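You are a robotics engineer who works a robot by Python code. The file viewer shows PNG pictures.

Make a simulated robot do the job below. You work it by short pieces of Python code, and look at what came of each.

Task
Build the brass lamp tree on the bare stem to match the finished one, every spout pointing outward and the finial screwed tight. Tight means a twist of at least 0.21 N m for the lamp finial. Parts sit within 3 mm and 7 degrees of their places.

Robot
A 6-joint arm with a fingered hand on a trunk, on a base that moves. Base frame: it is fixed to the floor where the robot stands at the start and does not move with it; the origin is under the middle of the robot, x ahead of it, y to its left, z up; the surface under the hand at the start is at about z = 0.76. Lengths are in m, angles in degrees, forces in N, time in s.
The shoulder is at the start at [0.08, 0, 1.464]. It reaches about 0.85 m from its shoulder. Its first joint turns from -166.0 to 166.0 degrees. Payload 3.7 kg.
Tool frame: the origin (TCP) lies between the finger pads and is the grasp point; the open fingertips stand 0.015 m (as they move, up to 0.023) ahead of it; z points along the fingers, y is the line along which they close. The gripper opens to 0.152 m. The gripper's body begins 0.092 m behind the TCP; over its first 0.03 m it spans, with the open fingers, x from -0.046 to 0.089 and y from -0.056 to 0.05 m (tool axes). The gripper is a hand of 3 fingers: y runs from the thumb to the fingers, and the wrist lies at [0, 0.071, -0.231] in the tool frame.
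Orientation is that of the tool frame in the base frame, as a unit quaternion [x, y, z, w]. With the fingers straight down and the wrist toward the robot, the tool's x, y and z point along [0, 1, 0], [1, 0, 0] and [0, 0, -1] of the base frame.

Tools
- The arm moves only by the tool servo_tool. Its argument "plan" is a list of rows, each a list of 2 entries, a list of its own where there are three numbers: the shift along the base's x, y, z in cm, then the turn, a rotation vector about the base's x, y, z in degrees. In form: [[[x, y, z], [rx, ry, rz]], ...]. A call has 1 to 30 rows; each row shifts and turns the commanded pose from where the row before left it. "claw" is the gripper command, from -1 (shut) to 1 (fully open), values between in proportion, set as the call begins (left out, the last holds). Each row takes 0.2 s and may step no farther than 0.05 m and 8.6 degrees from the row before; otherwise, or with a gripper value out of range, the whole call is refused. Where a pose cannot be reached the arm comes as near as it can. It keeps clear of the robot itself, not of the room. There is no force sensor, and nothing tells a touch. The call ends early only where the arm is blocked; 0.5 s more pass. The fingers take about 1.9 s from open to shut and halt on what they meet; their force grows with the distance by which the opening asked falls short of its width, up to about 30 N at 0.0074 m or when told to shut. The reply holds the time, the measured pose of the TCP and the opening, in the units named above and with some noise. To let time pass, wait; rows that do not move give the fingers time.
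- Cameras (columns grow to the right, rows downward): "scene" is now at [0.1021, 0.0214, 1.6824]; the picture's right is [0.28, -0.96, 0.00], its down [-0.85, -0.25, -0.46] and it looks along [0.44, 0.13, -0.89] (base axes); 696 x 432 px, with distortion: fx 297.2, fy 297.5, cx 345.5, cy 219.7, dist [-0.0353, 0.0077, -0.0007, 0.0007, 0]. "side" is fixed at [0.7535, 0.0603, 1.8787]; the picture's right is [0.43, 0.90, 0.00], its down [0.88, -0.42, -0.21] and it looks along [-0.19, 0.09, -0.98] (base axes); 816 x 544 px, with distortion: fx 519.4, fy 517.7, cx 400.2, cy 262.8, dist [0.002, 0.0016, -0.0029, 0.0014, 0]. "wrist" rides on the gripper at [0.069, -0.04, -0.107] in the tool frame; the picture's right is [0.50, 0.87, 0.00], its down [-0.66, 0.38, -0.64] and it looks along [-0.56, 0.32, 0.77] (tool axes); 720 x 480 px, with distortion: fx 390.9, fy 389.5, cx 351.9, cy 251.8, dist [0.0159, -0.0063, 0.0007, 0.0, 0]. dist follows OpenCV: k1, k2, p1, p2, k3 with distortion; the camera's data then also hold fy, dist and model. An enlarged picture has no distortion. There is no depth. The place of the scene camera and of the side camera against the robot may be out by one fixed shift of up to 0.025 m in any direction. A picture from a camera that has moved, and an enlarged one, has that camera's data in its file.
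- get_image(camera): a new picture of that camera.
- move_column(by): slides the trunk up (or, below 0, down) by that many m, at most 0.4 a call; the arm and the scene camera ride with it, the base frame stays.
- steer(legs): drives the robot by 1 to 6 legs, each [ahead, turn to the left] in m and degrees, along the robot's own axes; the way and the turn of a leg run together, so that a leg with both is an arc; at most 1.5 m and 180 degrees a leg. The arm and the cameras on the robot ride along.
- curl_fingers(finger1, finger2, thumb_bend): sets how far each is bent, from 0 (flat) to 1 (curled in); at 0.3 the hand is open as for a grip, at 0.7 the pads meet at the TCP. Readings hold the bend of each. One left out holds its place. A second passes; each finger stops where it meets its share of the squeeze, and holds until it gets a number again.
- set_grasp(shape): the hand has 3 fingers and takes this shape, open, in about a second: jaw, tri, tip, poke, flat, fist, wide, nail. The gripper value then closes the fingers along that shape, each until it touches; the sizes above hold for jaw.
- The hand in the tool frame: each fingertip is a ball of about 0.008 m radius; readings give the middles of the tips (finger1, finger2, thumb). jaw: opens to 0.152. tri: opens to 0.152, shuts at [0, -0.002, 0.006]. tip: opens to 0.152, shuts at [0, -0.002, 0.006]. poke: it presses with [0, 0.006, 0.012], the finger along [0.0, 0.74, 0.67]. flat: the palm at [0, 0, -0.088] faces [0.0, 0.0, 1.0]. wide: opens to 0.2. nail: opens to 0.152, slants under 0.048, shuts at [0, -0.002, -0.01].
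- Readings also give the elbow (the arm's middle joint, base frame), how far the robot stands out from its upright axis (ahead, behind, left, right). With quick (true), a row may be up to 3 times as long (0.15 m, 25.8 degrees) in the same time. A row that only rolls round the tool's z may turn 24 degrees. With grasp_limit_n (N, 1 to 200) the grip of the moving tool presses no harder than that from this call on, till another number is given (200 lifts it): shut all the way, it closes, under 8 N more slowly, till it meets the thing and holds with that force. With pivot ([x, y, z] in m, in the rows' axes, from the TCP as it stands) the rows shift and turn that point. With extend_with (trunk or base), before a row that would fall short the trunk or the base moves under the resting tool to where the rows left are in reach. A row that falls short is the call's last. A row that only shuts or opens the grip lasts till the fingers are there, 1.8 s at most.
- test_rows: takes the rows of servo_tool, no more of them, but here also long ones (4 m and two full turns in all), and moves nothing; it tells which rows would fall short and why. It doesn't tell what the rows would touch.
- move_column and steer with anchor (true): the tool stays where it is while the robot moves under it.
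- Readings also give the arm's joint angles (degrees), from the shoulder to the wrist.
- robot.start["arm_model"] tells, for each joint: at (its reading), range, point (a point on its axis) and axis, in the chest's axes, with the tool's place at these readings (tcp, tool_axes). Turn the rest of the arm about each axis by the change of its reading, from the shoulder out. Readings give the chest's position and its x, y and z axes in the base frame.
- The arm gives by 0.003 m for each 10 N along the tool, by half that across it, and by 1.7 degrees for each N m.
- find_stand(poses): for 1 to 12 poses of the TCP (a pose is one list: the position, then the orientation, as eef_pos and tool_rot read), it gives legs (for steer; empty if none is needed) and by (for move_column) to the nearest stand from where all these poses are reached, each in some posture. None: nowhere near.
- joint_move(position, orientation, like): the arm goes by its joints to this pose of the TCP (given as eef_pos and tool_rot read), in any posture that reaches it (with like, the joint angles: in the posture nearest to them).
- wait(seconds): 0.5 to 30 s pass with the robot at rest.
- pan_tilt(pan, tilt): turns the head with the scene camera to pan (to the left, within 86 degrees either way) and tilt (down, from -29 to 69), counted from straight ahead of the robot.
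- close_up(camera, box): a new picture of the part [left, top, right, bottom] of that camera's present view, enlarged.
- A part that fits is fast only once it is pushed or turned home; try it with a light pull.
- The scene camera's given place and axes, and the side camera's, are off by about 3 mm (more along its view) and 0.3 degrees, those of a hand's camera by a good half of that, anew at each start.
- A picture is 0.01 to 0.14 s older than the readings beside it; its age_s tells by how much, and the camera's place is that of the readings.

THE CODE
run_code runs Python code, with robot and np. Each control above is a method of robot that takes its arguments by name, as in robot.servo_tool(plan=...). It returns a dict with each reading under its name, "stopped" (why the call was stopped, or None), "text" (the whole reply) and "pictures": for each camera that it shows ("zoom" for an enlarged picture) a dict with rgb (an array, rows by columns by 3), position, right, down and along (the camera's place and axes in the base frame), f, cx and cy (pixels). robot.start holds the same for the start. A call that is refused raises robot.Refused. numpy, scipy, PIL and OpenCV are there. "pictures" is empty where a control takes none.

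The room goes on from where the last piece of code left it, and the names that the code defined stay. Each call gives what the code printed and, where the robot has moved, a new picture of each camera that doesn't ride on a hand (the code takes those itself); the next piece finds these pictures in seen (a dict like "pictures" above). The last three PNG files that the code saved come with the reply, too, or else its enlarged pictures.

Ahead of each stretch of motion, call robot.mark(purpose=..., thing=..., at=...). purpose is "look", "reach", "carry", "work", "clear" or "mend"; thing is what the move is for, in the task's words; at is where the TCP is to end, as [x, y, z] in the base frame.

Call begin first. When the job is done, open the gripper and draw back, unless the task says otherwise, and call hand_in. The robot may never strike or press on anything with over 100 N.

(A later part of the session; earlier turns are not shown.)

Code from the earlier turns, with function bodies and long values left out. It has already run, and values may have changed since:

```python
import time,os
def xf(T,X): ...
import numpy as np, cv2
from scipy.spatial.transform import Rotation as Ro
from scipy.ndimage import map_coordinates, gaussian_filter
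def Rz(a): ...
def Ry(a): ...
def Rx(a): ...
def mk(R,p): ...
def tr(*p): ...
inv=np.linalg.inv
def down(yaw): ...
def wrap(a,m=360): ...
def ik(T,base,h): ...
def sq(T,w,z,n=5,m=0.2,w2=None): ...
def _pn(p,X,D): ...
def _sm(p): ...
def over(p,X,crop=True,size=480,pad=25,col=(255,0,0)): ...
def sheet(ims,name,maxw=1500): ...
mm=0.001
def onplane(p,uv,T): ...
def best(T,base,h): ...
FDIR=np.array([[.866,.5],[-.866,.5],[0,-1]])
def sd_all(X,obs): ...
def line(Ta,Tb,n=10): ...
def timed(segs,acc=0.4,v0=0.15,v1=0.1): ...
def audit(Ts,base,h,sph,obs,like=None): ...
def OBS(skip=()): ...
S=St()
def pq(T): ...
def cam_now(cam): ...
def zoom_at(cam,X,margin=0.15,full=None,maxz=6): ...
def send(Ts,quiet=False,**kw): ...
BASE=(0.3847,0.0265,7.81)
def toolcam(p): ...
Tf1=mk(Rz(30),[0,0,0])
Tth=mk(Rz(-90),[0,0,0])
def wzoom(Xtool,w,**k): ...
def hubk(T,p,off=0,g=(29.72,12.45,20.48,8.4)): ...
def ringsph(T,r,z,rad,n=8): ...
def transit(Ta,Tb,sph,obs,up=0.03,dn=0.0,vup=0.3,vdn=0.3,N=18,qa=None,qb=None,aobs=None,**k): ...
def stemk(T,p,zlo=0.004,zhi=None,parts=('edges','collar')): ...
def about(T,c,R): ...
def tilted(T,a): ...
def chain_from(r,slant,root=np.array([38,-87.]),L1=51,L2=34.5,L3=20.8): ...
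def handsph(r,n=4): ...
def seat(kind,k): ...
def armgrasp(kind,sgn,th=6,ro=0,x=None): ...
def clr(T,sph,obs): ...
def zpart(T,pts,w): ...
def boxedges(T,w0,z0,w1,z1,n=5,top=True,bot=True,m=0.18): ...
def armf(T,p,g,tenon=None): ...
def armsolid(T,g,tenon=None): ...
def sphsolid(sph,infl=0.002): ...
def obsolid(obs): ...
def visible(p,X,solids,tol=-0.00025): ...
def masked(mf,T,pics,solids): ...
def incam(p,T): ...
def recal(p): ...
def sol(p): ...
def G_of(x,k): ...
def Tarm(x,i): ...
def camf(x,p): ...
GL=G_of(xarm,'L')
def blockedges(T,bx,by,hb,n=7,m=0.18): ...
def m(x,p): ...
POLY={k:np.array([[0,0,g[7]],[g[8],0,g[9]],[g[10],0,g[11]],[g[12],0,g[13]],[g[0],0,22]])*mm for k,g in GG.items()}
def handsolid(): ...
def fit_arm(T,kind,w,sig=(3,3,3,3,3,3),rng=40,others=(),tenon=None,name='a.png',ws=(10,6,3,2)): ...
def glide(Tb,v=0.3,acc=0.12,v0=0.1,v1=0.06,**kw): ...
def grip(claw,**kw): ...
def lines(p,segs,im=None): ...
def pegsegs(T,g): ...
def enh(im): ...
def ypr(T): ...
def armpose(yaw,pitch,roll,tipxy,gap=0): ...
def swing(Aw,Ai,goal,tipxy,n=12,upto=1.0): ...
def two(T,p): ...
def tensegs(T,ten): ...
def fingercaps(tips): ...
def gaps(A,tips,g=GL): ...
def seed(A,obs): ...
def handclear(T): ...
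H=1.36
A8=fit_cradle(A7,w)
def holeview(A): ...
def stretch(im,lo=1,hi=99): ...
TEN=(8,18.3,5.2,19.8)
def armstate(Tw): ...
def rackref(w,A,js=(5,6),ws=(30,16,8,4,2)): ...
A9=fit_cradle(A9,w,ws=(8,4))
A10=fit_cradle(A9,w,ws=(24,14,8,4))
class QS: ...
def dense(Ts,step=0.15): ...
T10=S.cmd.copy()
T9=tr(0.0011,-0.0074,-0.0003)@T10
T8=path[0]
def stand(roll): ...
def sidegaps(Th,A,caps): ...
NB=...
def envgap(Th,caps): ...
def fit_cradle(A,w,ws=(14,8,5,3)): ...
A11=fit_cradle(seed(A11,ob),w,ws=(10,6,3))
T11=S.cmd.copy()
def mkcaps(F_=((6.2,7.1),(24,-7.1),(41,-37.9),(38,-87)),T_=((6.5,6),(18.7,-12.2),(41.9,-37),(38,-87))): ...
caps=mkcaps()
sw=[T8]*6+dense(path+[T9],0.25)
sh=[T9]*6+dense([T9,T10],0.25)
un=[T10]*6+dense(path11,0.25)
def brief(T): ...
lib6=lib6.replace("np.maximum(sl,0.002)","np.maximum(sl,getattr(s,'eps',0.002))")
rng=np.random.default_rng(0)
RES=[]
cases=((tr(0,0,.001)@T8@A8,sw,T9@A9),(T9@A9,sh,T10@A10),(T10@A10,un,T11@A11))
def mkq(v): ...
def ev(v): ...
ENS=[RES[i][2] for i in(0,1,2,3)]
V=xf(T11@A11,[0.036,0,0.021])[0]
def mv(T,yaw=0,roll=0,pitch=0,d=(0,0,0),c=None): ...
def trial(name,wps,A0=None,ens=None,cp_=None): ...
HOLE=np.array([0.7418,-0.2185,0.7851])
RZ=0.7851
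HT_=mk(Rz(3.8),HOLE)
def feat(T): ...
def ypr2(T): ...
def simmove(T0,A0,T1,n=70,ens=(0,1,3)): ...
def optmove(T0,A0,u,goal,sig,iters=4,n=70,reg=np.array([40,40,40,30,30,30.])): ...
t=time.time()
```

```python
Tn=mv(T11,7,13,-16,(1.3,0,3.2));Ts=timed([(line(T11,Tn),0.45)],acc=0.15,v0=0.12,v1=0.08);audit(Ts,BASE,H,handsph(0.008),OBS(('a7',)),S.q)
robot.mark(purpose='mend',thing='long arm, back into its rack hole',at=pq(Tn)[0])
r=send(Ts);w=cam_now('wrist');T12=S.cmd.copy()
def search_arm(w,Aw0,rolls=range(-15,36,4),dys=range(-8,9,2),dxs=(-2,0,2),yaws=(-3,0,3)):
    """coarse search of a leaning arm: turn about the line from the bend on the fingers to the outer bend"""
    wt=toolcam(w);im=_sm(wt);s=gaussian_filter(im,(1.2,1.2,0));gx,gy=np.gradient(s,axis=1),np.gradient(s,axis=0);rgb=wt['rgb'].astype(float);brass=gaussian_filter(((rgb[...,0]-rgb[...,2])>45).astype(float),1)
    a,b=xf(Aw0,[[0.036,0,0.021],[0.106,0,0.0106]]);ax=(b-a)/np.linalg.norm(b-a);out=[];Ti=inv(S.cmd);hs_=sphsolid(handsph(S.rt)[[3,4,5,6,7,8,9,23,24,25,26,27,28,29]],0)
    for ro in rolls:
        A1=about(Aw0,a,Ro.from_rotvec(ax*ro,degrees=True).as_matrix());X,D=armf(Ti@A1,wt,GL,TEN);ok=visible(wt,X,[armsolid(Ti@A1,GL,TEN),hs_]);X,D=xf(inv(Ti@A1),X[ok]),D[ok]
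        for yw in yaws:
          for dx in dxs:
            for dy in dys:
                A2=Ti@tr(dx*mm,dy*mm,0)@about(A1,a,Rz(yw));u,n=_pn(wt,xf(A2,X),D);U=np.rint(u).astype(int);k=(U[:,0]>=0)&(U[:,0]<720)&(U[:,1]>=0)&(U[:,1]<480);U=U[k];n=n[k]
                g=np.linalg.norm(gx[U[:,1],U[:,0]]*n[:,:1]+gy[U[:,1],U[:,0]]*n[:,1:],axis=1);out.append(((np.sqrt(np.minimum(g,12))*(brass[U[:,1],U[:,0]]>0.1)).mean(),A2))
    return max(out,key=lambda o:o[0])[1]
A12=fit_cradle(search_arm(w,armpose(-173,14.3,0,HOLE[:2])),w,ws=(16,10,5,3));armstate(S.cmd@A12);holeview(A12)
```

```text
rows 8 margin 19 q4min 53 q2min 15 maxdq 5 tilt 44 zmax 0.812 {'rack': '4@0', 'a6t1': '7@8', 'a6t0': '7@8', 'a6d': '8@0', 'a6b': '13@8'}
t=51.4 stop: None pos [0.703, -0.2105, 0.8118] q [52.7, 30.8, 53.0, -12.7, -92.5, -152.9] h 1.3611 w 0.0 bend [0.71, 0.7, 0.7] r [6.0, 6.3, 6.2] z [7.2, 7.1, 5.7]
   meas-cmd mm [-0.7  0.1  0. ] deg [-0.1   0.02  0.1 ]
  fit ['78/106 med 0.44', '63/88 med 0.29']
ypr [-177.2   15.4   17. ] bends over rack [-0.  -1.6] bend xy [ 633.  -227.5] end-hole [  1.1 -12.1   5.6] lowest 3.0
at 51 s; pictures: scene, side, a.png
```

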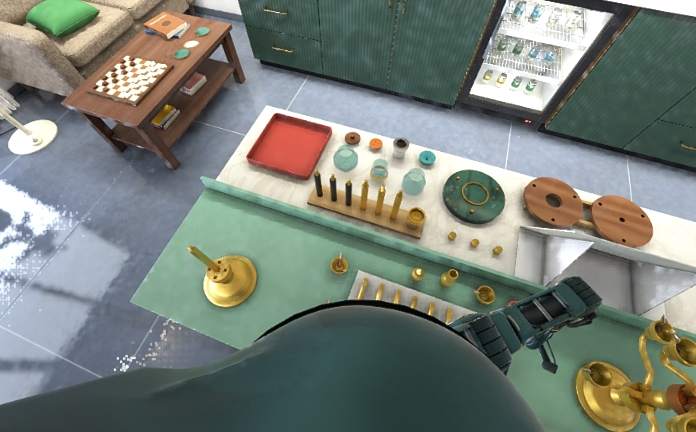

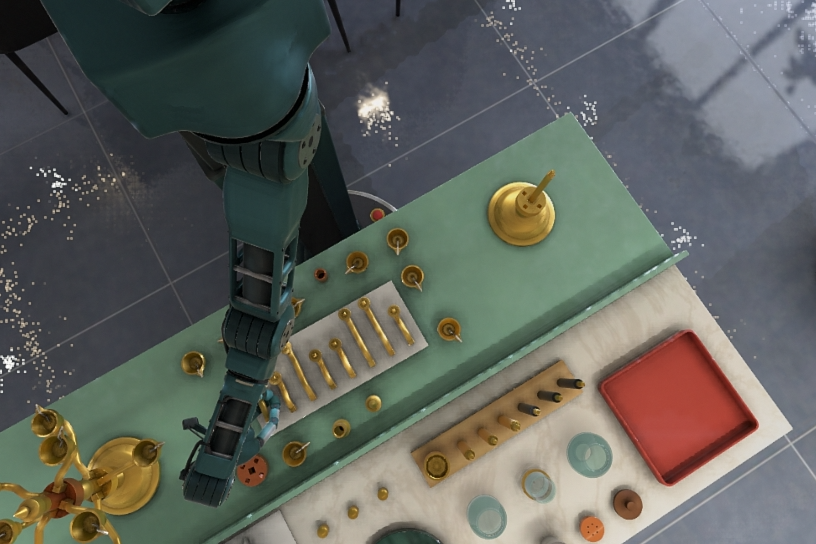

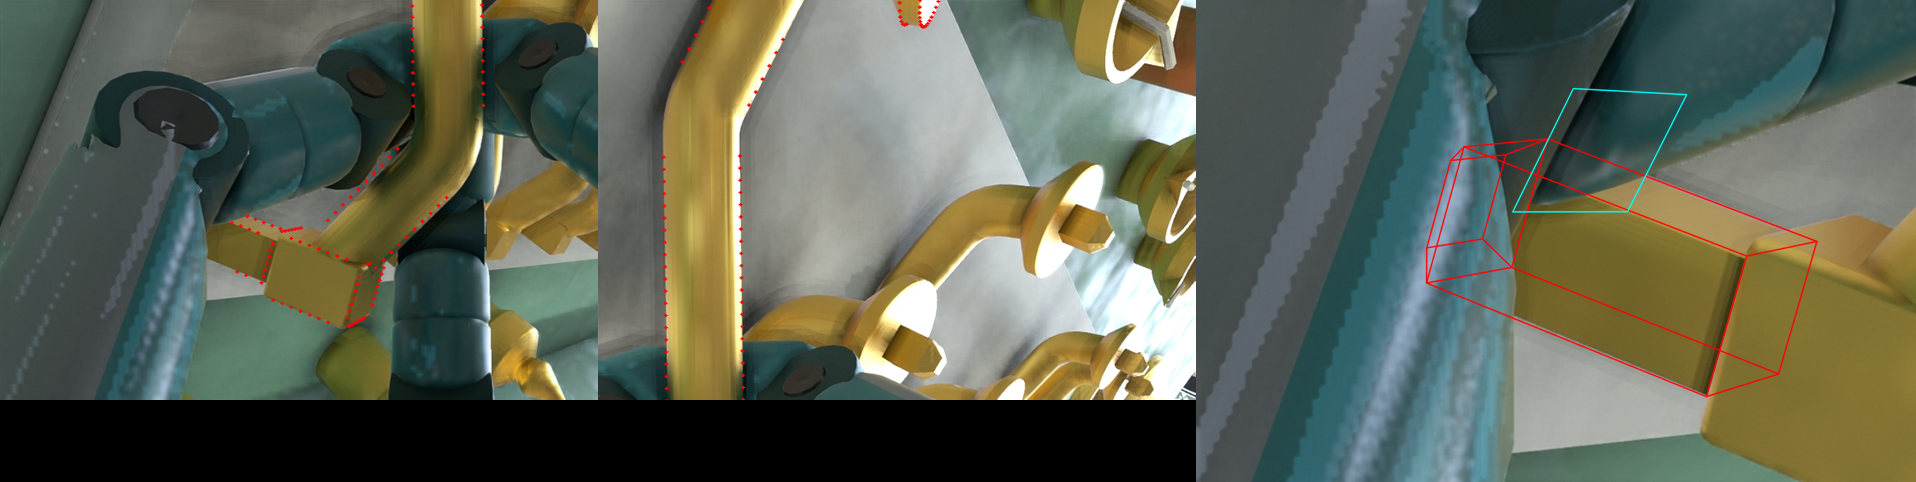

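```python
c4=(T11@A11,[T11]*3+line(T11,T12,70),T12@A12)
def ev2(v,cs):
    q,cp=mkq(v);e=0;o=[]
    for A_,hp,B_ in cs:
        R_=q.run(A_,hp,[cp]*len(hp))[-1];d=wrap(ypr(R_)-ypr(B_));e+=(d[2]/4)**2+(d[0]/2)**2+(d[1]/1.5)**2;o.append(brief(R_))
    return e,o
R2=[]
for e,o,v in RES[:30]:
    e2,o2=ev2(v,[c4]);R2.append((e+e2,o+o2,v))
R2.sort(key=lambda r:r[0]);t=time.time()
while time.time()-t<200:
    v=R2[rng.integers(3)][2]+rng.normal(size=7)*[.3,.15,.15,2,1.2,0,.6];v[5]=min(0.6,max(0.01,v[5]*np.exp(rng.normal()*0.5)));v[1:3]=v[1:3].clip(.3,1.5)
    R2.append((*ev2(v,list(cases)+[c4]),v));R2.sort(key=lambda r:r[0])
print('seen',brief(T9@A9),brief(T10@A10),brief(T11@A11),brief(T12@A12))
for e,o,v in R2[:5]: print('%.1f'%e,v.round(2),*o)
ENS=[r[2] for r in R2[:4]]
```

```text
seen [-173, 14, 19] e[2, -8, 5] [-171, 15, 24] e[1, -4, 8] [180, 14, 32] e[0, -23, 7] [-177, 15, 17] e[1, -12, 6]
42.7 [ 9.89  0.88  1.38 -1.96  3.43  0.34 -1.45] [-172, 16, 14] e[6, -6, 8] [-170, 17, 24] e[6, -4, 11] [-175, 16, 42] e[1, -25, 15] [-170, 16, 4] e[1, 0, 6]
42.9 [ 9.66  1.    1.24 -2.53  3.15  0.29 -2.98] [-171, 16, 12] e[5, -5, 9] [-170, 17, 26] e[6, -5, 12] [-173, 16, 33] e[2, -19, 11] [-170, 16, 9] e[1, -3, 7]
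43.0 [10.46  0.98  1.18 -0.85  2.48  0.17 -1.03] [-171, 16, 5] e[3, -1, 8] [-170, 17, 22] e[6, -4, 11] [-176, 16, 31] e[2, -21, 12] [-170, 16, 8] e[1, -3, 7]
45.4 [ 9.99  0.89  0.98 -2.25  2.85  0.13 -0.87] [-171, 16, 3] e[2, 1, 6] [-170, 16, 23] e[5, -3, 9] [-177, 16, 37] e[1, -25, 12] [-170, 15, 7] e[1, -2, 6]
45.9 [10.33  0.87  1.15 -4.27  3.24  0.16 -0.79] [-171, 16, 4] e[3, 0, 8] [-170, 17, 22] e[6, -4, 10] [-176, 17, 37] e[1, -25, 14] [-170, 16, 8] e[1, -3, 7]
at 51 s; pictures: none, as the robot has not moved
```

```python
A0=T12@A12;c=xf(A0,[0.036,0,0.021])[0];print(feat(A0).round(1))
for u in[(0,0,0,0,0,0),(8,0,0,0,0,0),(14,0,0,0,0,0),(14,0,0,0,4,0),(20,0,0,0,3,0),(14,6,0,0,3,0),(14,-10,0,0,3,0),(20,-10,8,0,3,0)]:
    Tn=mv(T12,*u[:3],u[3:],c);print(u,str(simmove(T12,A0,Tn,50,(0,2,3)).round(0).astype(int).tolist()),'env %.1f'%envgap(Tn,caps).min(),np.round(ik(Tn,BASE,H)[0][0]) if ik(Tn,BASE,H)[0] else None)
```

```text
[ -2.2  17.    1.1 -12.1   5.6]
(0, 0, 0, 0, 0, 0) [[4, -4, 0, 4, 6], [3, -4, 0, 3, 7], [3, -3, 0, 3, 6]] env 8.2 [  53.   31.   53.  -13.  -93. -153.]
(8, 0, 0, 0, 0, 0) [[9, -26, -5, 21, 11], [8, -21, -3, 17, 10], [6, -16, -1, 14, 8]] env 7.5 [  51.   30.   54.  -14.  -92. -159.]
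(14, 0, 0, 0, 0, 0) [[11, -35, -7, 27, 14], [10, -32, -5, 24, 14], [9, -28, -4, 22, 12]] env 5.6 [  49.   29.   56.  -14.  -91. -163.]
(14, 0, 0, 0, 4, 0) [[13, -30, -8, 30, 12], [12, -25, -5, 26, 12], [11, -22, -4, 25, 10]] env 2.4 [  49.   29.   57.  -14.  -92. -163.]
(20, 0, 0, 0, 3, 0) [[14, -40, -10, 34, 17], [13, -35, -7, 31, 16], [12, -32, -6, 29, 14]] env 1.8 [  48.   28.   59.  -14.  -92. -168.]
(14, 6, 0, 0, 3, 0) [[12, -34, -8, 31, 13], [12, -30, -6, 28, 13], [11, -28, -6, 27, 11]] env 4.6 [  51.   34.   46.  -11.  -90. -165.]
(14, -10, 0, 0, 3, 0) [[13, -25, -6, 27, 12], [11, -17, -2, 20, 11], [9, -11, 0, 16, 9]] env 1.1 [  46.   22.   70.  -20.  -91. -160.]
(20, -10, 8, 0, 3, 0) [[17, -36, -10, 34, 20], [15, -27, -4, 28, 18], [14, -21, -2, 25, 15]] env 1.5 [  49.   18.   79.  -12.  -89. -169.]
at 51 s; pictures: none, as the robot has not moved
```

```python
Tn=mv(T12,8,0,0,(0,1.5,0.5),c);r=send(timed([(line(T12,Tn),0.45)],acc=0.25,v0=0.2,v1=0.1));w=cam_now('wrist');T13=S.cmd.copy()
A13=fit_cradle(search_arm(w,armpose(-174,14.8,0,HOLE[:2])),w,ws=(16,10,5,3));armstate(S.cmd@A13);holeview(A13)
```

```text
t=52.5 stop: None pos [0.7004, -0.2078, 0.812] q [50.6, 29.6, 55.1, -13.5, -92.1, -158.8] h 1.3611 w 0.0 bend [0.71, 0.7, 0.7] r [6.0, 6.3, 6.2] z [7.2, 7.1, 5.7]
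   meas-cmd mm [-1.8  0.6 -0.3] deg [ 0.07 -0.02  0.06]
  fit ['81/105 med 0.46', '77/98 med 0.20']
ypr [-171.3   14.5   13.4] bends over rack [ 1.  -0.2] bend xy [ 634.1 -231.2] end-hole [ 1.8 -2.8  4.8] lowest 2.4
at 52 s; pictures: scene, side, a.png
```

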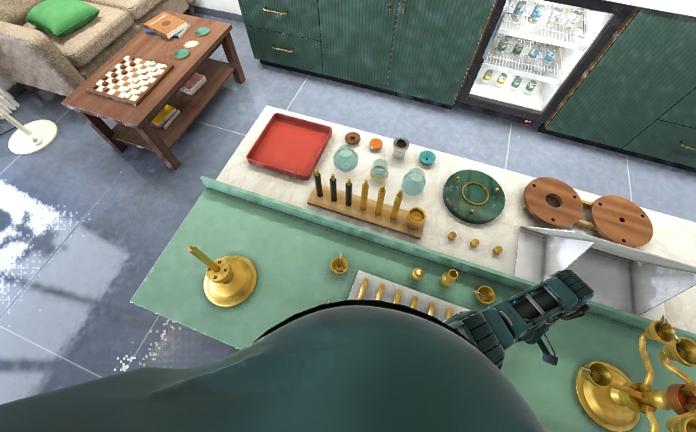

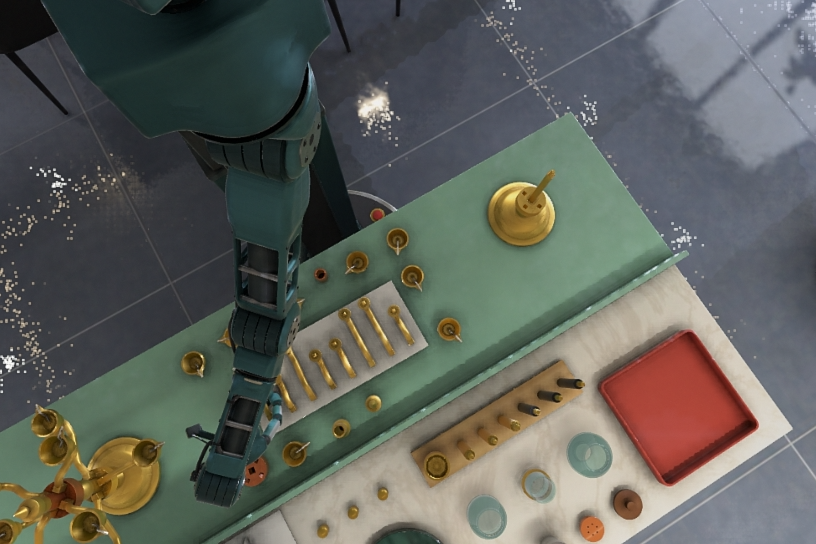

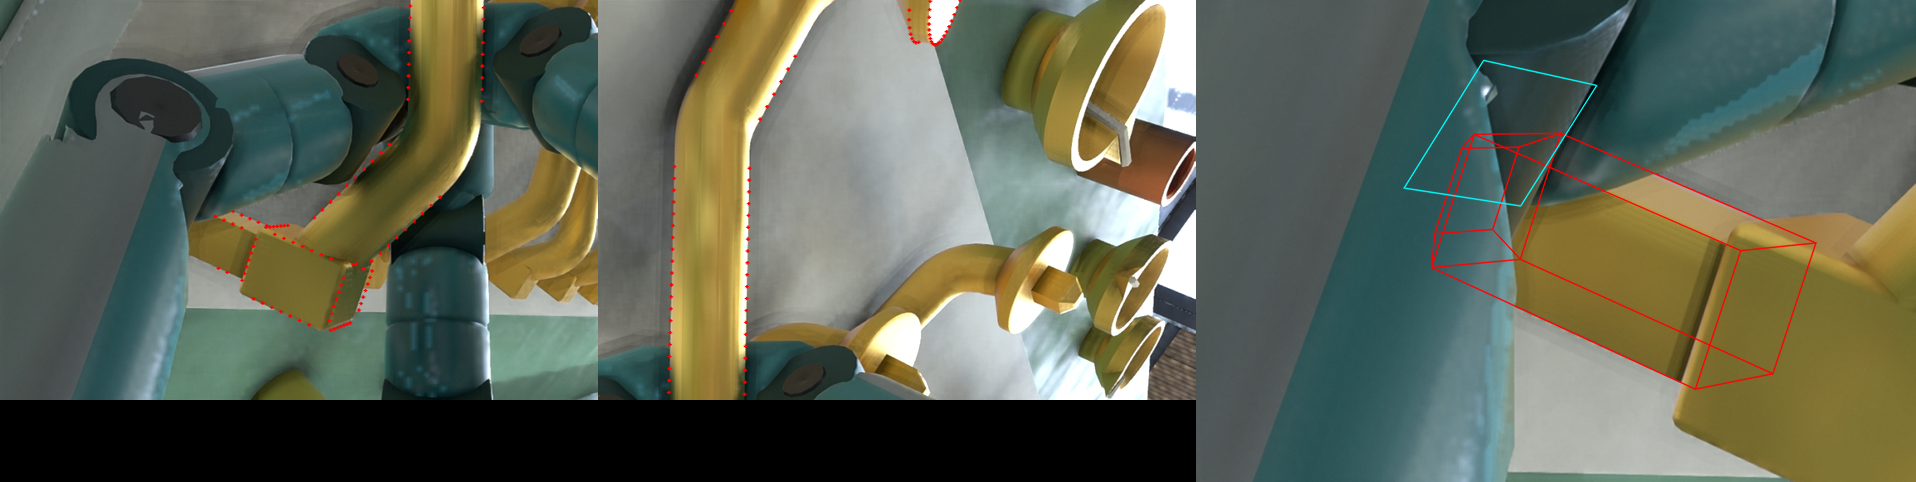

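```python
R7=rackref(w,A13)
A13b=fit_cradle(A13,w,ws=(6,3));armstate(S.cmd@A13b)
zd=zoom_at('side',HOLE[None],maxz=8);sheet([over(zd,np.r_[armf(S.cmd@A13b,zd,GL,TEN)[0][:84],sq(mk(Rz(3.8),HOLE),0.0092,0)[0]],size=400,pad=120)],'a.png')
print(envgap(S.cmd,caps).min(),(xf(S.cmd,S.tips)-HOLE)*1000)
```

```text
fit ['53/73 med 0.23', '171/183 med 0.28']
old seat now p [ 741.46 -219.93  785.98] yaw -176.29 tilt(x,y) [-0.25 -0.24] [0.08 0.32 0.21 0.05 0.07 0.04]
  fit ['85/105 med 0.49', '77/98 med 0.22']
ypr [-171.3   14.5   13.4] bends over rack [ 1.  -0.1] bend xy [ 634.1 -231.3] end-hole [ 1.8 -2.8  4.8] lowest 2.4
6.428666048128907 [[-48.0052  14.0094  25.4148]
 [-38.2904  17.9633  21.9507]
 [-41.422    8.374   19.1281]]
at 52 s; pictures: a.png
```

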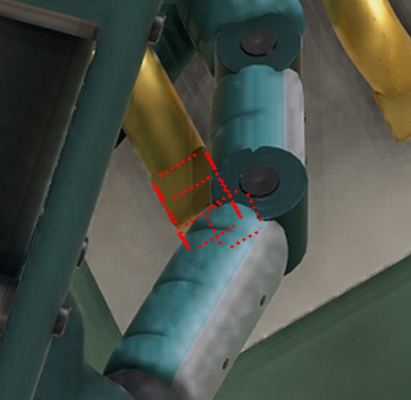

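```python
HOLE=np.array([0.7415,-0.2192,0.7859]);RZ=0.7859
T1=mv(T13,1.0,0,0,(-1.8,2.6,0),c);T2=tr(0,0,-0.0065)@T1
r=send(timed([(line(T13,T1),0.12),(line(T1,T2),0.12)],acc=0.15,v0=0.1,v1=0.06));w=cam_now('wrist');T14=S.cmd.copy()
A14=fit_cradle(search_arm(w,tr(0,0,0)@armpose(-171.5,11.5,8,HOLE[:2]),rolls=range(-8,25,4)),w,ws=(16,10,5,3));armstate(S.cmd@A14);holeview(A14)
```

```text
t=53.3 stop: None pos [0.6987, -0.2048, 0.806] q [50.3, 29.4, 54.0, -13.5, -90.8, -159.0] h 1.3612 w 0.0 bend [0.71, 0.7, 0.7] r [6.0, 6.3, 6.2] z [7.2, 7.1, 5.7]
   meas-cmd mm [-1.4  0.9  0.2] deg [ 0.1   0.05 -0.06]
  fit ['81/104 med 0.62', '72/101 med 0.16']
ypr [-169.    10.9   16.7] bends over rack [-1.2 -1. ] bend xy [ 631.9 -232.3] end-hole [-0.6 -0.6 -2.4] lowest -4.8
at 53 s; pictures: scene, side, a.png
```

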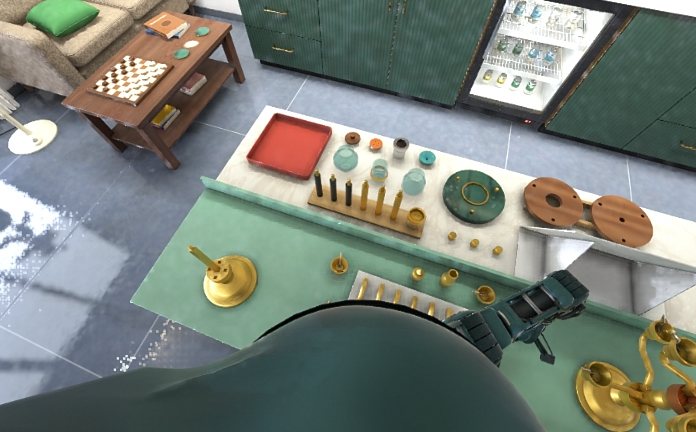

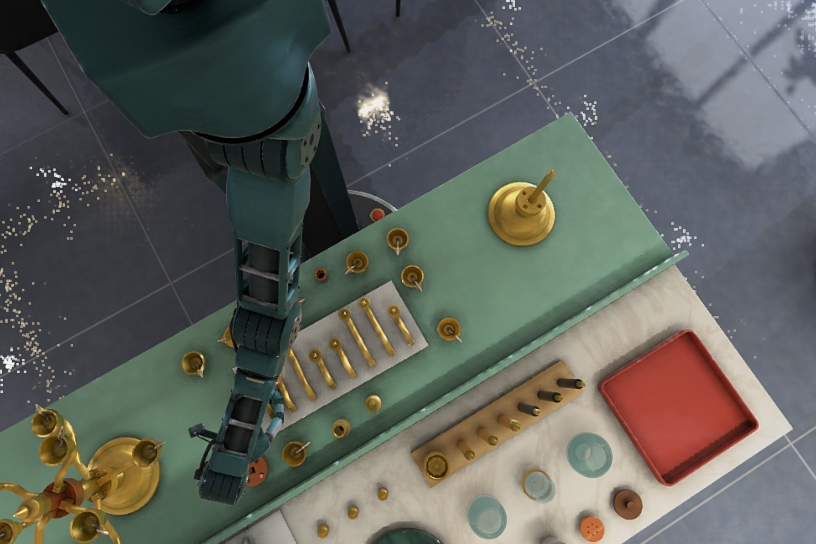

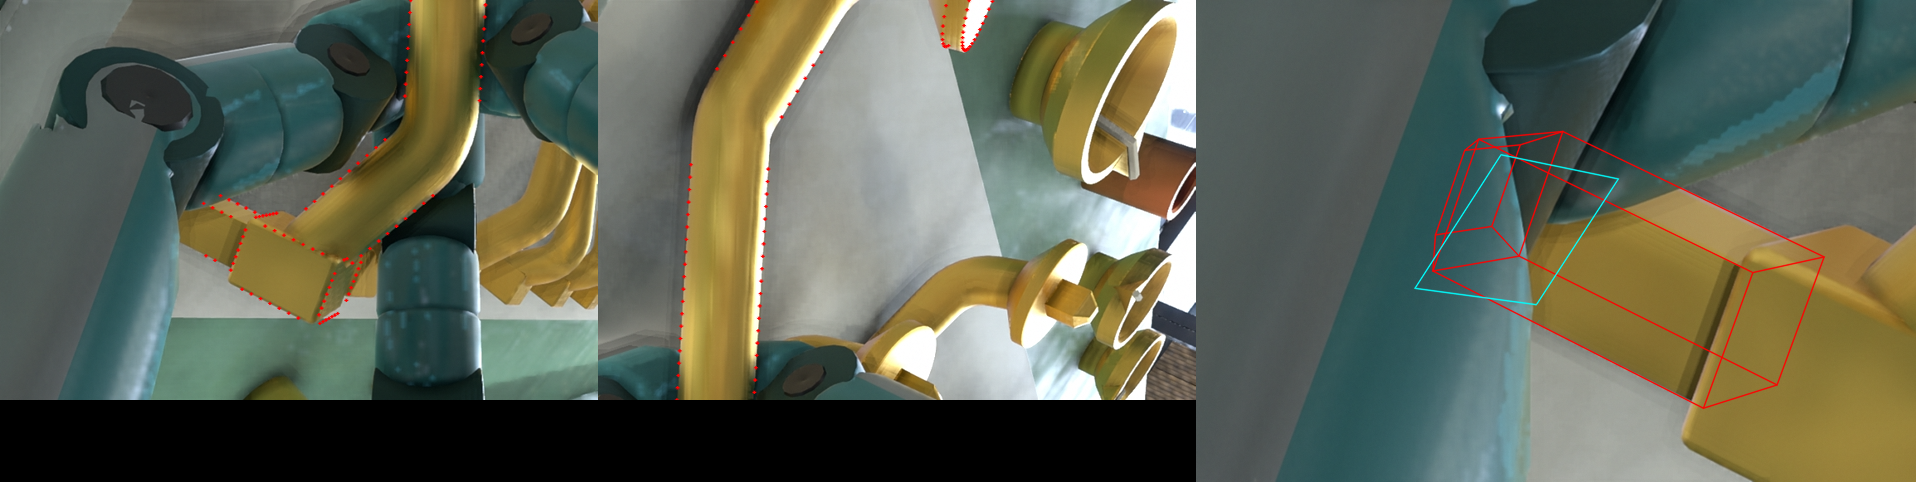

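```python
A0=tr(0,0,0.001)@T14@A14;c=xf(A0,[0.036,0,0.021])[0];HT_=mk(Rz(3.8),HOLE);NB[-1]=('rack','b',mk(Rz(3.87),[0.6746,-0.063,RZ-0.0132]),np.array([0.080,0.1895,0.0132]));print(feat(A0).round(1),envgap(T14,caps).min())
for u in[(0,0,0,0,0,-2),(0,0,0,0,-5,-2),(0,0,0,0,-9,-2),(-8,0,0,0,-7,-2),(-8,-10,0,0,-7,-2),(-8,-15,10,0,-7,-1)]:
    Tm=tr(0,0,-0.002)@T14;Tn=mv(T14,*u[:3],u[3:],c);o=[]
    for i in(0,2,3):
        q,cp=mkq(ENS[i]);hp=[T14]*3+line(T14,Tm,10)+line(Tm,Tn,50);o.append(feat(q.run(A0,hp,[cp]*len(hp))[-1]).round(0).astype(int).tolist())
    print(u,o,'env %.1f'%envgap(Tn,caps).min())
```

```text
[ 6.  16.7 -0.6 -0.6 -1.4] 0.9464390318144105
(0, 0, 0, 0, 0, -2) [[3, 9, 0, 0, -5], [4, 9, 0, 0, -4], [4, 10, 1, 0, -5]] env -0.6
(0, 0, 0, 0, -5, -2) [[2, -1, 0, 0, -5], [3, -1, 0, 0, -5], [3, 0, 0, 0, -5]] env -0.6
(0, 0, 0, 0, -9, -2) [[0, -12, 0, 1, -4], [1, -12, 0, 1, -3], [1, -10, 0, 1, -5]] env -0.6
(-8, 0, 0, 0, -7, -2) [[2, -3, 0, 0, -5], [2, -4, 0, 0, -4], [2, -3, 0, 0, -5]] env -0.6
(-8, -10, 0, 0, -7, -2) [[2, -4, 0, 0, -4], [2, -4, 0, 0, -3], [2, -4, 0, 0, -4]] env -2.0
(-8, -15, 10, 0, -7, -1) [[4, -2, 0, 0, -1], [4, -3, 0, 0, 0], [3, -4, 0, 0, -1]] env -0.9
at 53 s; pictures: none, as the robot has not moved
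```

```python
Tm=tr(0,-0.0005,-0.0008)@T14;Tn=mv(T14,-6,0,0,(0,-6.5,-1.0),c)
r=send(timed([(line(T14,Tm),0.1),(line(Tm,Tn),0.25)],acc=0.15,v0=0.08,v1=0.06));w=cam_now('wrist');T15=S.cmd.copy()
A15=fit_cradle(search_arm(w,armpose(-173,10,3,HOLE[:2]),rolls=range(-12,21,4)),w,ws=(16,10,5,3));armstate(S.cmd@A15);holeview(A15)
```

```text
t=54.5 stop: None pos [0.7005, -0.2135, 0.8038] q [52.3, 31.5, 50.0, -13.0, -89.9, -154.9] h 1.3611 w 0.0 bend [0.71, 0.7, 0.7] r [6.0, 6.3, 6.2] z [7.2, 7.1, 5.7]
   meas-cmd mm [-0.8 -0.9 -1. ] deg [0.14 0.07 0.19]
  fit ['89/116 med 0.32', '73/86 med 0.60']
ypr [-172.2    9.6    2. ] bends over rack [-0.3  0.7] bend xy [ 632.8 -233. ] end-hole [-0.2 -0.1 -4.4] lowest -6.2
at 55 s; pictures: scene, side, a.png
```

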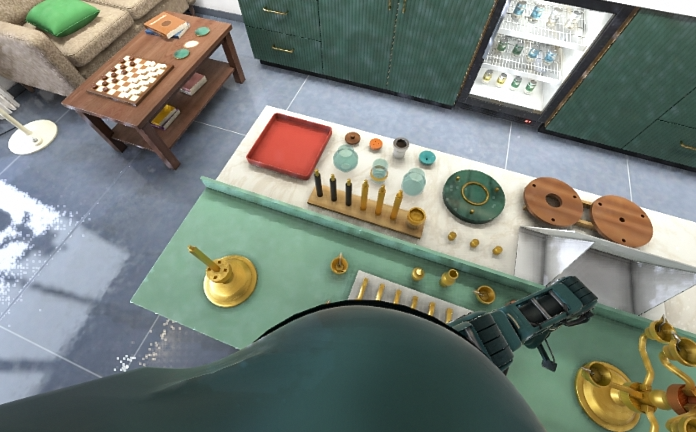

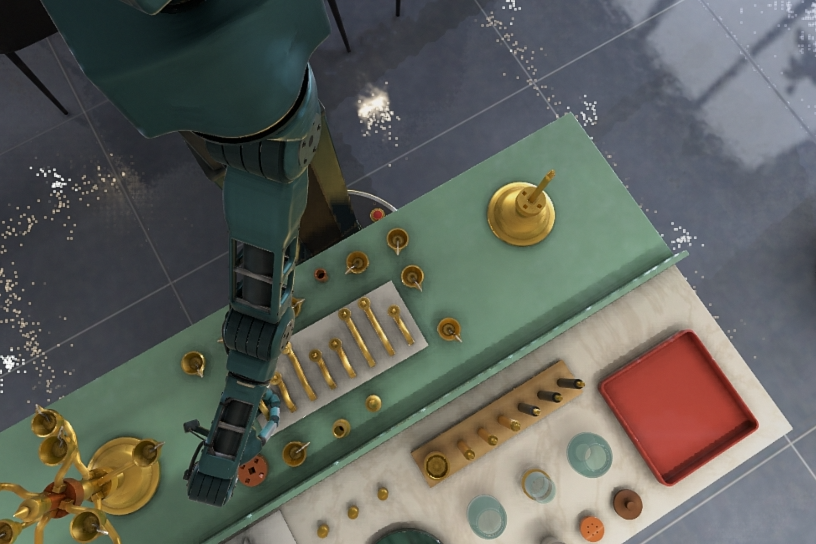

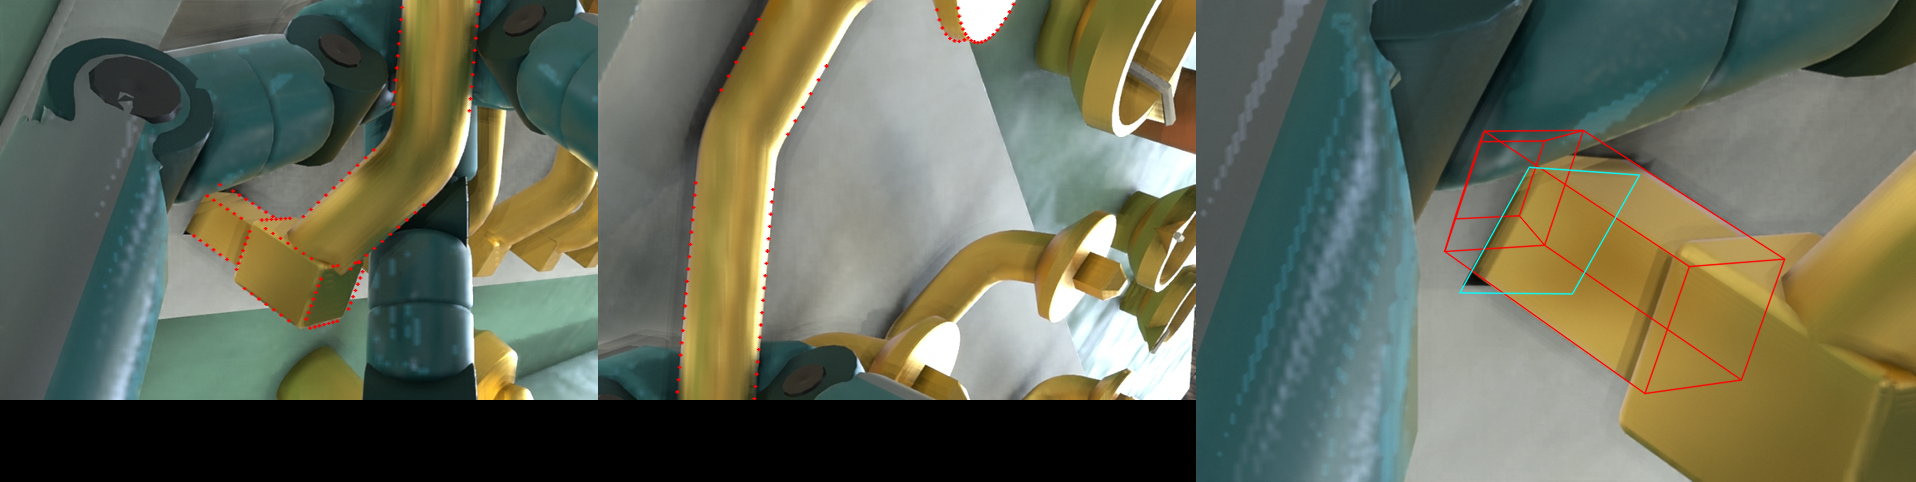

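```python
wt=toolcam(w)
kn=lambda Tp,o,uvs:np.array([onplane(wt,uv,Tp@tr(0,o,0))[[0,2]] for uv in uvs])
KF={6.2:[(402,190),(485,229)],16.7:[(438,174),(528,216)],22:[(456,166),(549,209)],33.3:[(489,152),(588,202)],48.3:[(538,135),(633,196)],84:[(632,101),(665,195)]}
KT={6.5:[(307,207),(203,225)],17.6:[(272,189),(155,209)],22:[(260,183),(140,205)],34.5:[(223,169),(92,196)],48.4:[(185,152),(46,194)],84:[(63,97),(33,191)]}
TABF=(np.array(list(KF))*mm,np.array([kn(Tf1,-0.009,v) for v in KF.values()]));TABT=(np.array(list(KT))*mm,np.array([kn(Tth,0.009,v) for v in KT.values()]))
print((TABF[1]*1000).round(1).reshape(-1,4).tolist(),(TABT[1]*1000).round(1).reshape(-1,4).tolist(),sep='\n')
def chain(r,k):
    R_,Kn=TABT if k==2 else TABF
    return np.array([[r,0.006]]+[[np.interp(r,R_,Kn[:,i,j]) for j in(0,1)] for i in(0,1)]+[[0.038,-0.087]])
def capsr(r): return [np.array([[a*d[0],a*d[1],b] for a,b in chain(ri,k)]) for k,(d,ri) in enumerate(zip(FDIR,np.broadcast_to(r,3)))]
def handsph(r,n=4):
    S_=[]
    for k,c in enumerate(capsr(r)):
        c=c.copy();c[0,:2]+=0.0015*FDIR[k]
        for i in range(3):
            m_=n if i==1 else 3
            for t in np.arange(m_)/m_: S_.append(list(c[i]+(c[i+1]-c[i])*t)+[(0.0098,0.0105,0.012)[i]])
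    for a in range(0,360,45): S_.append([0.032*np.cos(np.radians(a)),0.032*np.sin(np.radians(a)),-0.106,0.018])
    S_+=[[0,0,-0.104,0.016],[0,0,-0.14,0.046],[0,0.035,-0.19,0.045],[0,0.0706,-0.2306,0.05],[0.074,-0.043,-0.116,0.018],[0.05,-0.029,-0.125,0.016]]
    return np.array(S_)
Aw=T15@A15;fa=armsolid(Aw,GL,TEN)
def gapsall(Th,r):
    t=np.linspace(0,1,8)[:,None];X=xf(Th,np.concatenate([c[i]+t*(c[i+1]-c[i]) for c in capsr(r) for i in range(3)]))
    return np.r_[(fa(X)*1000-9.5).reshape(3,-1).min(1),sd_all(X,NB[-1:]).min()*1000-9.5,sd_all(X,NB[:-1]).min()*1000-10]
print('now',gapsall(T15,0.0062).round(1),[gapsall(T15,[r_,r_,0.0062]).round(1).tolist() for r_ in(0.015,0.022,0.028,0.034)])
def grasp_on(Aw,kind,sgn,x,th,ro,yoff=-0.004,up=0.0005):
    Pp=POLY[kind];z=np.interp(x,Pp[:,0],Pp[:,2]);R=Ry(th)@down(90 if sgn>0 else -90)@Rx(-ro)
    return Aw@mk(R,np.array([x,0,z])-R@np.array([0,yoff,0.006+up]))
for x in(0.042,0.046,0.05):
    Tg=grasp_on(Aw,'L',-1,x,18.4,0,-0.0025);print(x,gapsall(Tg,0.027).round(1),gapsall(grasp_on(Aw,'L',-1,x,18.4,0),0.018).round(1),int(best(Tg,BASE,H)))
```

```text
[[24.0, -7.1, 41.0, -37.9], [35.2, -7.7, 49.9, -39.2], [40.6, -8.0, 54.0, -39.7], [49.8, -8.7, 60.6, -42.1], [61.8, -11.5, 67.1, -45.1], [81.6, -15.5, 70.9, -47.8]]
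[[18.7, -12.2, 41.9, -37.0], [29.7, -11.4, 51.9, -38.1], [33.4, -11.2, 54.7, -38.7], [43.6, -12.6, 62.6, -41.5], [53.7, -12.9, 68.4, -45.5], [81.9, -13.4, 70.3, -46.0]]
now [-1.8  3.1  0.6  1.1  9.6] [[1.3, 7.4, 0.6, 1.1, 4.9], [4.0, 11.9, 0.6, 1.1, 1.3], [7.2, 14.8, 0.6, 1.1, -1.6], [11.0, 15.2, 0.6, 1.1, -4.9]]
0.042 [0.6 2.1 9.1 5.1 9.5] [-2.4 -2.3 -1.4  8.9  7.6] 21
0.046 [ 0.6  1.1  9.1  3.2 12.1] [-2.4 -2.4 -1.4  6.9  9.9] 20
0.05 [ 0.6  0.6  9.1  1.2 14.8] [-2.4 -2.4 -1.4  5.  12.3] 18
at 55 s; pictures: none, as the robot has not moved
```

```python
import inspect
import types
g=globals()
out=[]
for k,v in list(g.items()):
    if isinstance(v,types.FunctionType):
        try: out.append(k+str(inspect.signature(v))[:110])
        except Exception as e: out.append(k)
print('\n'.join(out))
```

```text
save(p, name)
zoom(cam, box, name=None)
least_squares(fun, x0, jac='2-point', bounds=(-inf, inf), method='trf', ftol=1e-08, xtol=1e-08, gtol=1e-08, x_scale=None, l
camR(p)
ray(p, uv)
proj(p, X)
tri(obs)
atz(p, uv, z)
fk(q, allp=False)
Tof(r)
xf(T, X)
drawballs(p, cs, r, name)
camname(n)
adj(p, c)
res(x)
PC(n)
T3(*obs)
map_coordinates(input, coordinates, output=None, order=3, mode='constant', cval=0.0, prefilter=True)
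gaussian_filter(input, sigma, order=0, output=None, mode='reflect', cval=0.0, truncate=4.0, *, radius=None, axes=None)
Rz(a)
Ry(a)
Rx(a)
mk(R, p)
tr(*p)
down(yaw)
wrap(a, m=360)
ik(T, base, h)
margin(q)
circ(T, r, z, n=72, a0=0, a1=360)
camaz(T, p)
arc(T, r, z, p, half=75, n=30, far=False)
seg(T, a, b, n=6, m=0.15)
sq(T, w, z, n=5, m=0.2, w2=None)
cat(L)
sil(T, r0, z0, r1, z1, p, n=6, m=0.12, sides=(1, -1))
tube(T, a, b, r, p, n=6, m=0.15, sides=(1, -1))
_pn(p, X, D)
_sm(p)
findedge(p, u, n, w)
efit(model, x0, pics, ws=(8, 5, 3, 2), prior=None, scale=None, verbose=True, camf=None, fs=0.7)
over(p, X, crop=True, size=480, pad=25, col=(255, 0, 0))
sheet(ims, name, maxw=1500)
show(model, x, pics, name='o.png', size=400, camf=None)
hubm(T, p, R, H, rs, ws, wc, off)
m(x, p)
onplane(p, uv, T)
cam_now(cam)
zoom_at(cam, X, margin=0.15, full=None, maxz=6)
cupm(T, p, Ro_=0.023649999999999997, Ri=0.020649999999999998, rt=0.038, hw=0.0085, zt=0.002, wk=0.0013000000000000
camf(x, p)
pri(x)
stemm(T, p, w=0.012, H=0.156, Hs=0.171, rs=0.004, rst=0.003, rc=0.022, parts='all', zlo=0.004)
armm(T, p, g, parts=('block', 'tube', 'disc', 'peg'))
G(x, i)
prof(p, X, pts)
seat(kind, k)
pegT(kind, k)
armgrasp(kind, sgn, th=6, ro=0, x=None)
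best(T, base, h)
okv(T, base, h, up=0.04)
score(base, h, verbose=False)
score2(base, h, th=12)
tier(kind, base, h, hp=None, opts=None)
nyaw(p, base, h)
bands(p, base, h, m=5, R=array([[1., 0., 0.],
       [0., 1., 0.],
       [0., 0., 1.]]))
_rz(a)
_ry(a)
vfk(Q, base, h)
fchain(r)
handsph(r, n=4)
sdbox(X, T, hs)
sdcyl(X, c, r, z0, z1)
sdcap(X, a, b, r)
sd_all(X, obs)
robsph(Q, base, h, sph)
ik1(T, base, h, like=None)
optpath(qa, qb, base, h, sph, obs, N=20, clear=0.03, va=None, vb=None, wt=0.25, mg=6, lift=0.0)
q2T(Q, base, h, n=5)
line(Ta, Tb, n=10)
dT(Ta, Tb)
timed(segs, acc=0.4, v0=0.15, v1=0.1)
rows(Ts)
audit(Ts, base, h, sph, obs, like=None)
fixed_obs()
parts_obs(skip=())
arm_obs(T, k, n)
lamp_obs()
OBS(skip=())
upd(r, quiet=False)
pq(T)
rawpic(p, obj, key)
coarse(p, X, D, rng=40, step=2, minz=False)
locate(p, mf, T, rng=40, ws=(6, 4, 2), verbose=False)
hubtop(T, p, off=0, k=1.0)
cupm0(T, p)
discm(T, p)
balm(T, p)
stopm(T, p)
scolm(T, p)
meas(p, name, view, cam, rng=30)
withraw(p, cam)
look(cam, names, view, rng=44)
BA(verbose=True)
cal(p, cam)
claw_r(r)
est()
send(Ts, quiet=False, **kw)
check(Ts)
curve(pts, Ra, Rb, n=30, rend=0.7)
toolcam(p)
pose6(T, x)
fit6(pics, mf, T, sig=(3, 3, 3, 3, 3, 3), ws=(8, 5, 3, 2), rng=0, verbose=True)
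desc(T)
wzoom(Xtool, w, **k)
hubk(T, p, off=0, g=(29.72, 12.45, 20.48, 8.4))
ringsph(T, r, z, rad, n=8)
transit(Ta, Tb, sph, obs, up=0.03, dn=0.0, vup=0.3, vdn=0.3, N=18, qa=None, qb=None, aobs=None, **k)
stemk(T, p, zlo=0.004, zhi=None, parts=('edges', 'collar'))
mf(T, p)
about(T, c, R)
tilted(T, a)
chain_from(r, slant, root=array([ 38., -87.]), L1=51, L2=34.5, L3=20.8)
clr(T, sph, obs)
zpart(T, pts, w)
boxedges(T, w0, z0, w1, z1, n=5, top=True, bot=True, m=0.18)
armf(T, p, g, tenon=None)
armsolid(T, g, tenon=None)
sphsolid(sph, infl=0.002)
obsolid(obs)
visible(p, X, solids, tol=-0.00025)
masked(mf, T, pics, solids)
incam(p, T)
recal(p)
sol(p)
G_of(x, k)
Tarm(x, i)
blockedges(T, bx, by, hb, n=7, m=0.18)
handsolid()
fit_arm(T, kind, w, sig=(3, 3, 3, 3, 3, 3), rng=40, others=(), tenon=None, name='a.png', ws=(10, 6, 3, 2))
glide(Tb, v=0.3, acc=0.12, v0=0.1, v1=0.06, **kw)
grip(claw, **kw)
mq(T, p)
lines(p, segs, im=None)
pegsegs(T, g)
enh(im)
ypr(T)
armstate(Tw)
armpose(yaw, pitch, roll, tipxy, gap=0)
swing(Aw, Ai, goal, tipxy, n=12, upto=1.0)
fit_cradle(A, w, ws=(14, 8, 5, 3))
two(T, p)
tensegs(T, ten)
fingercaps(tips)
gaps(A, tips, g=array([114.9708,  33.6245,  12.9991,   2.8707,  11.2866,  16.9584,   5.9035,   8.0434,  28.7328,  
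holeview(A)
seed(A, obs)
handclear(T)
stretch(im, lo=1, hi=99)
rackref(w, A, js=(5, 6), ws=(30, 16, 8, 4, 2))
dense(Ts, step=0.15)
stand(roll)
sidegaps(Th, A, caps)
envgap(Th, caps)
mkcaps(F_=((6.2, 7.1), (24, -7.1), (41, -37.9), (38, -87)), T_=((6.5, 6), (18.7, -12.2), (41.9, -37), (38, -87)))
brief(T)
mkq(v)
ev(v)
mv(T, yaw=0, roll=0, pitch=0, d=(0, 0, 0), c=None)
trial(name, wps, A0=None, ens=None, cp_=None)
feat(T)
ypr2(T)
simmove(T0, A0, T1, n=70, ens=(0, 1, 3))
optmove(T0, A0, u, goal, sig, iters=4, n=70, reg=array([40., 40., 40., 30., 30., 30.]))
search_arm(w, Aw0, rolls=range(-15, 36, 4), dys=range(-8, 9, 2), dxs=(-2, 0, 2), yaws=(-3, 0, 3))
ev2(v, cs)
kn(Tp, o, uvs)
chain(r, k)
capsr(r)
fa(X)
gapsall(Th, r)
grasp_on(Aw, kind, sgn, x, th, ro, yoff=-0.004, up=0.0005)
at 55 s; pictures: none, as the robot has not moved
```

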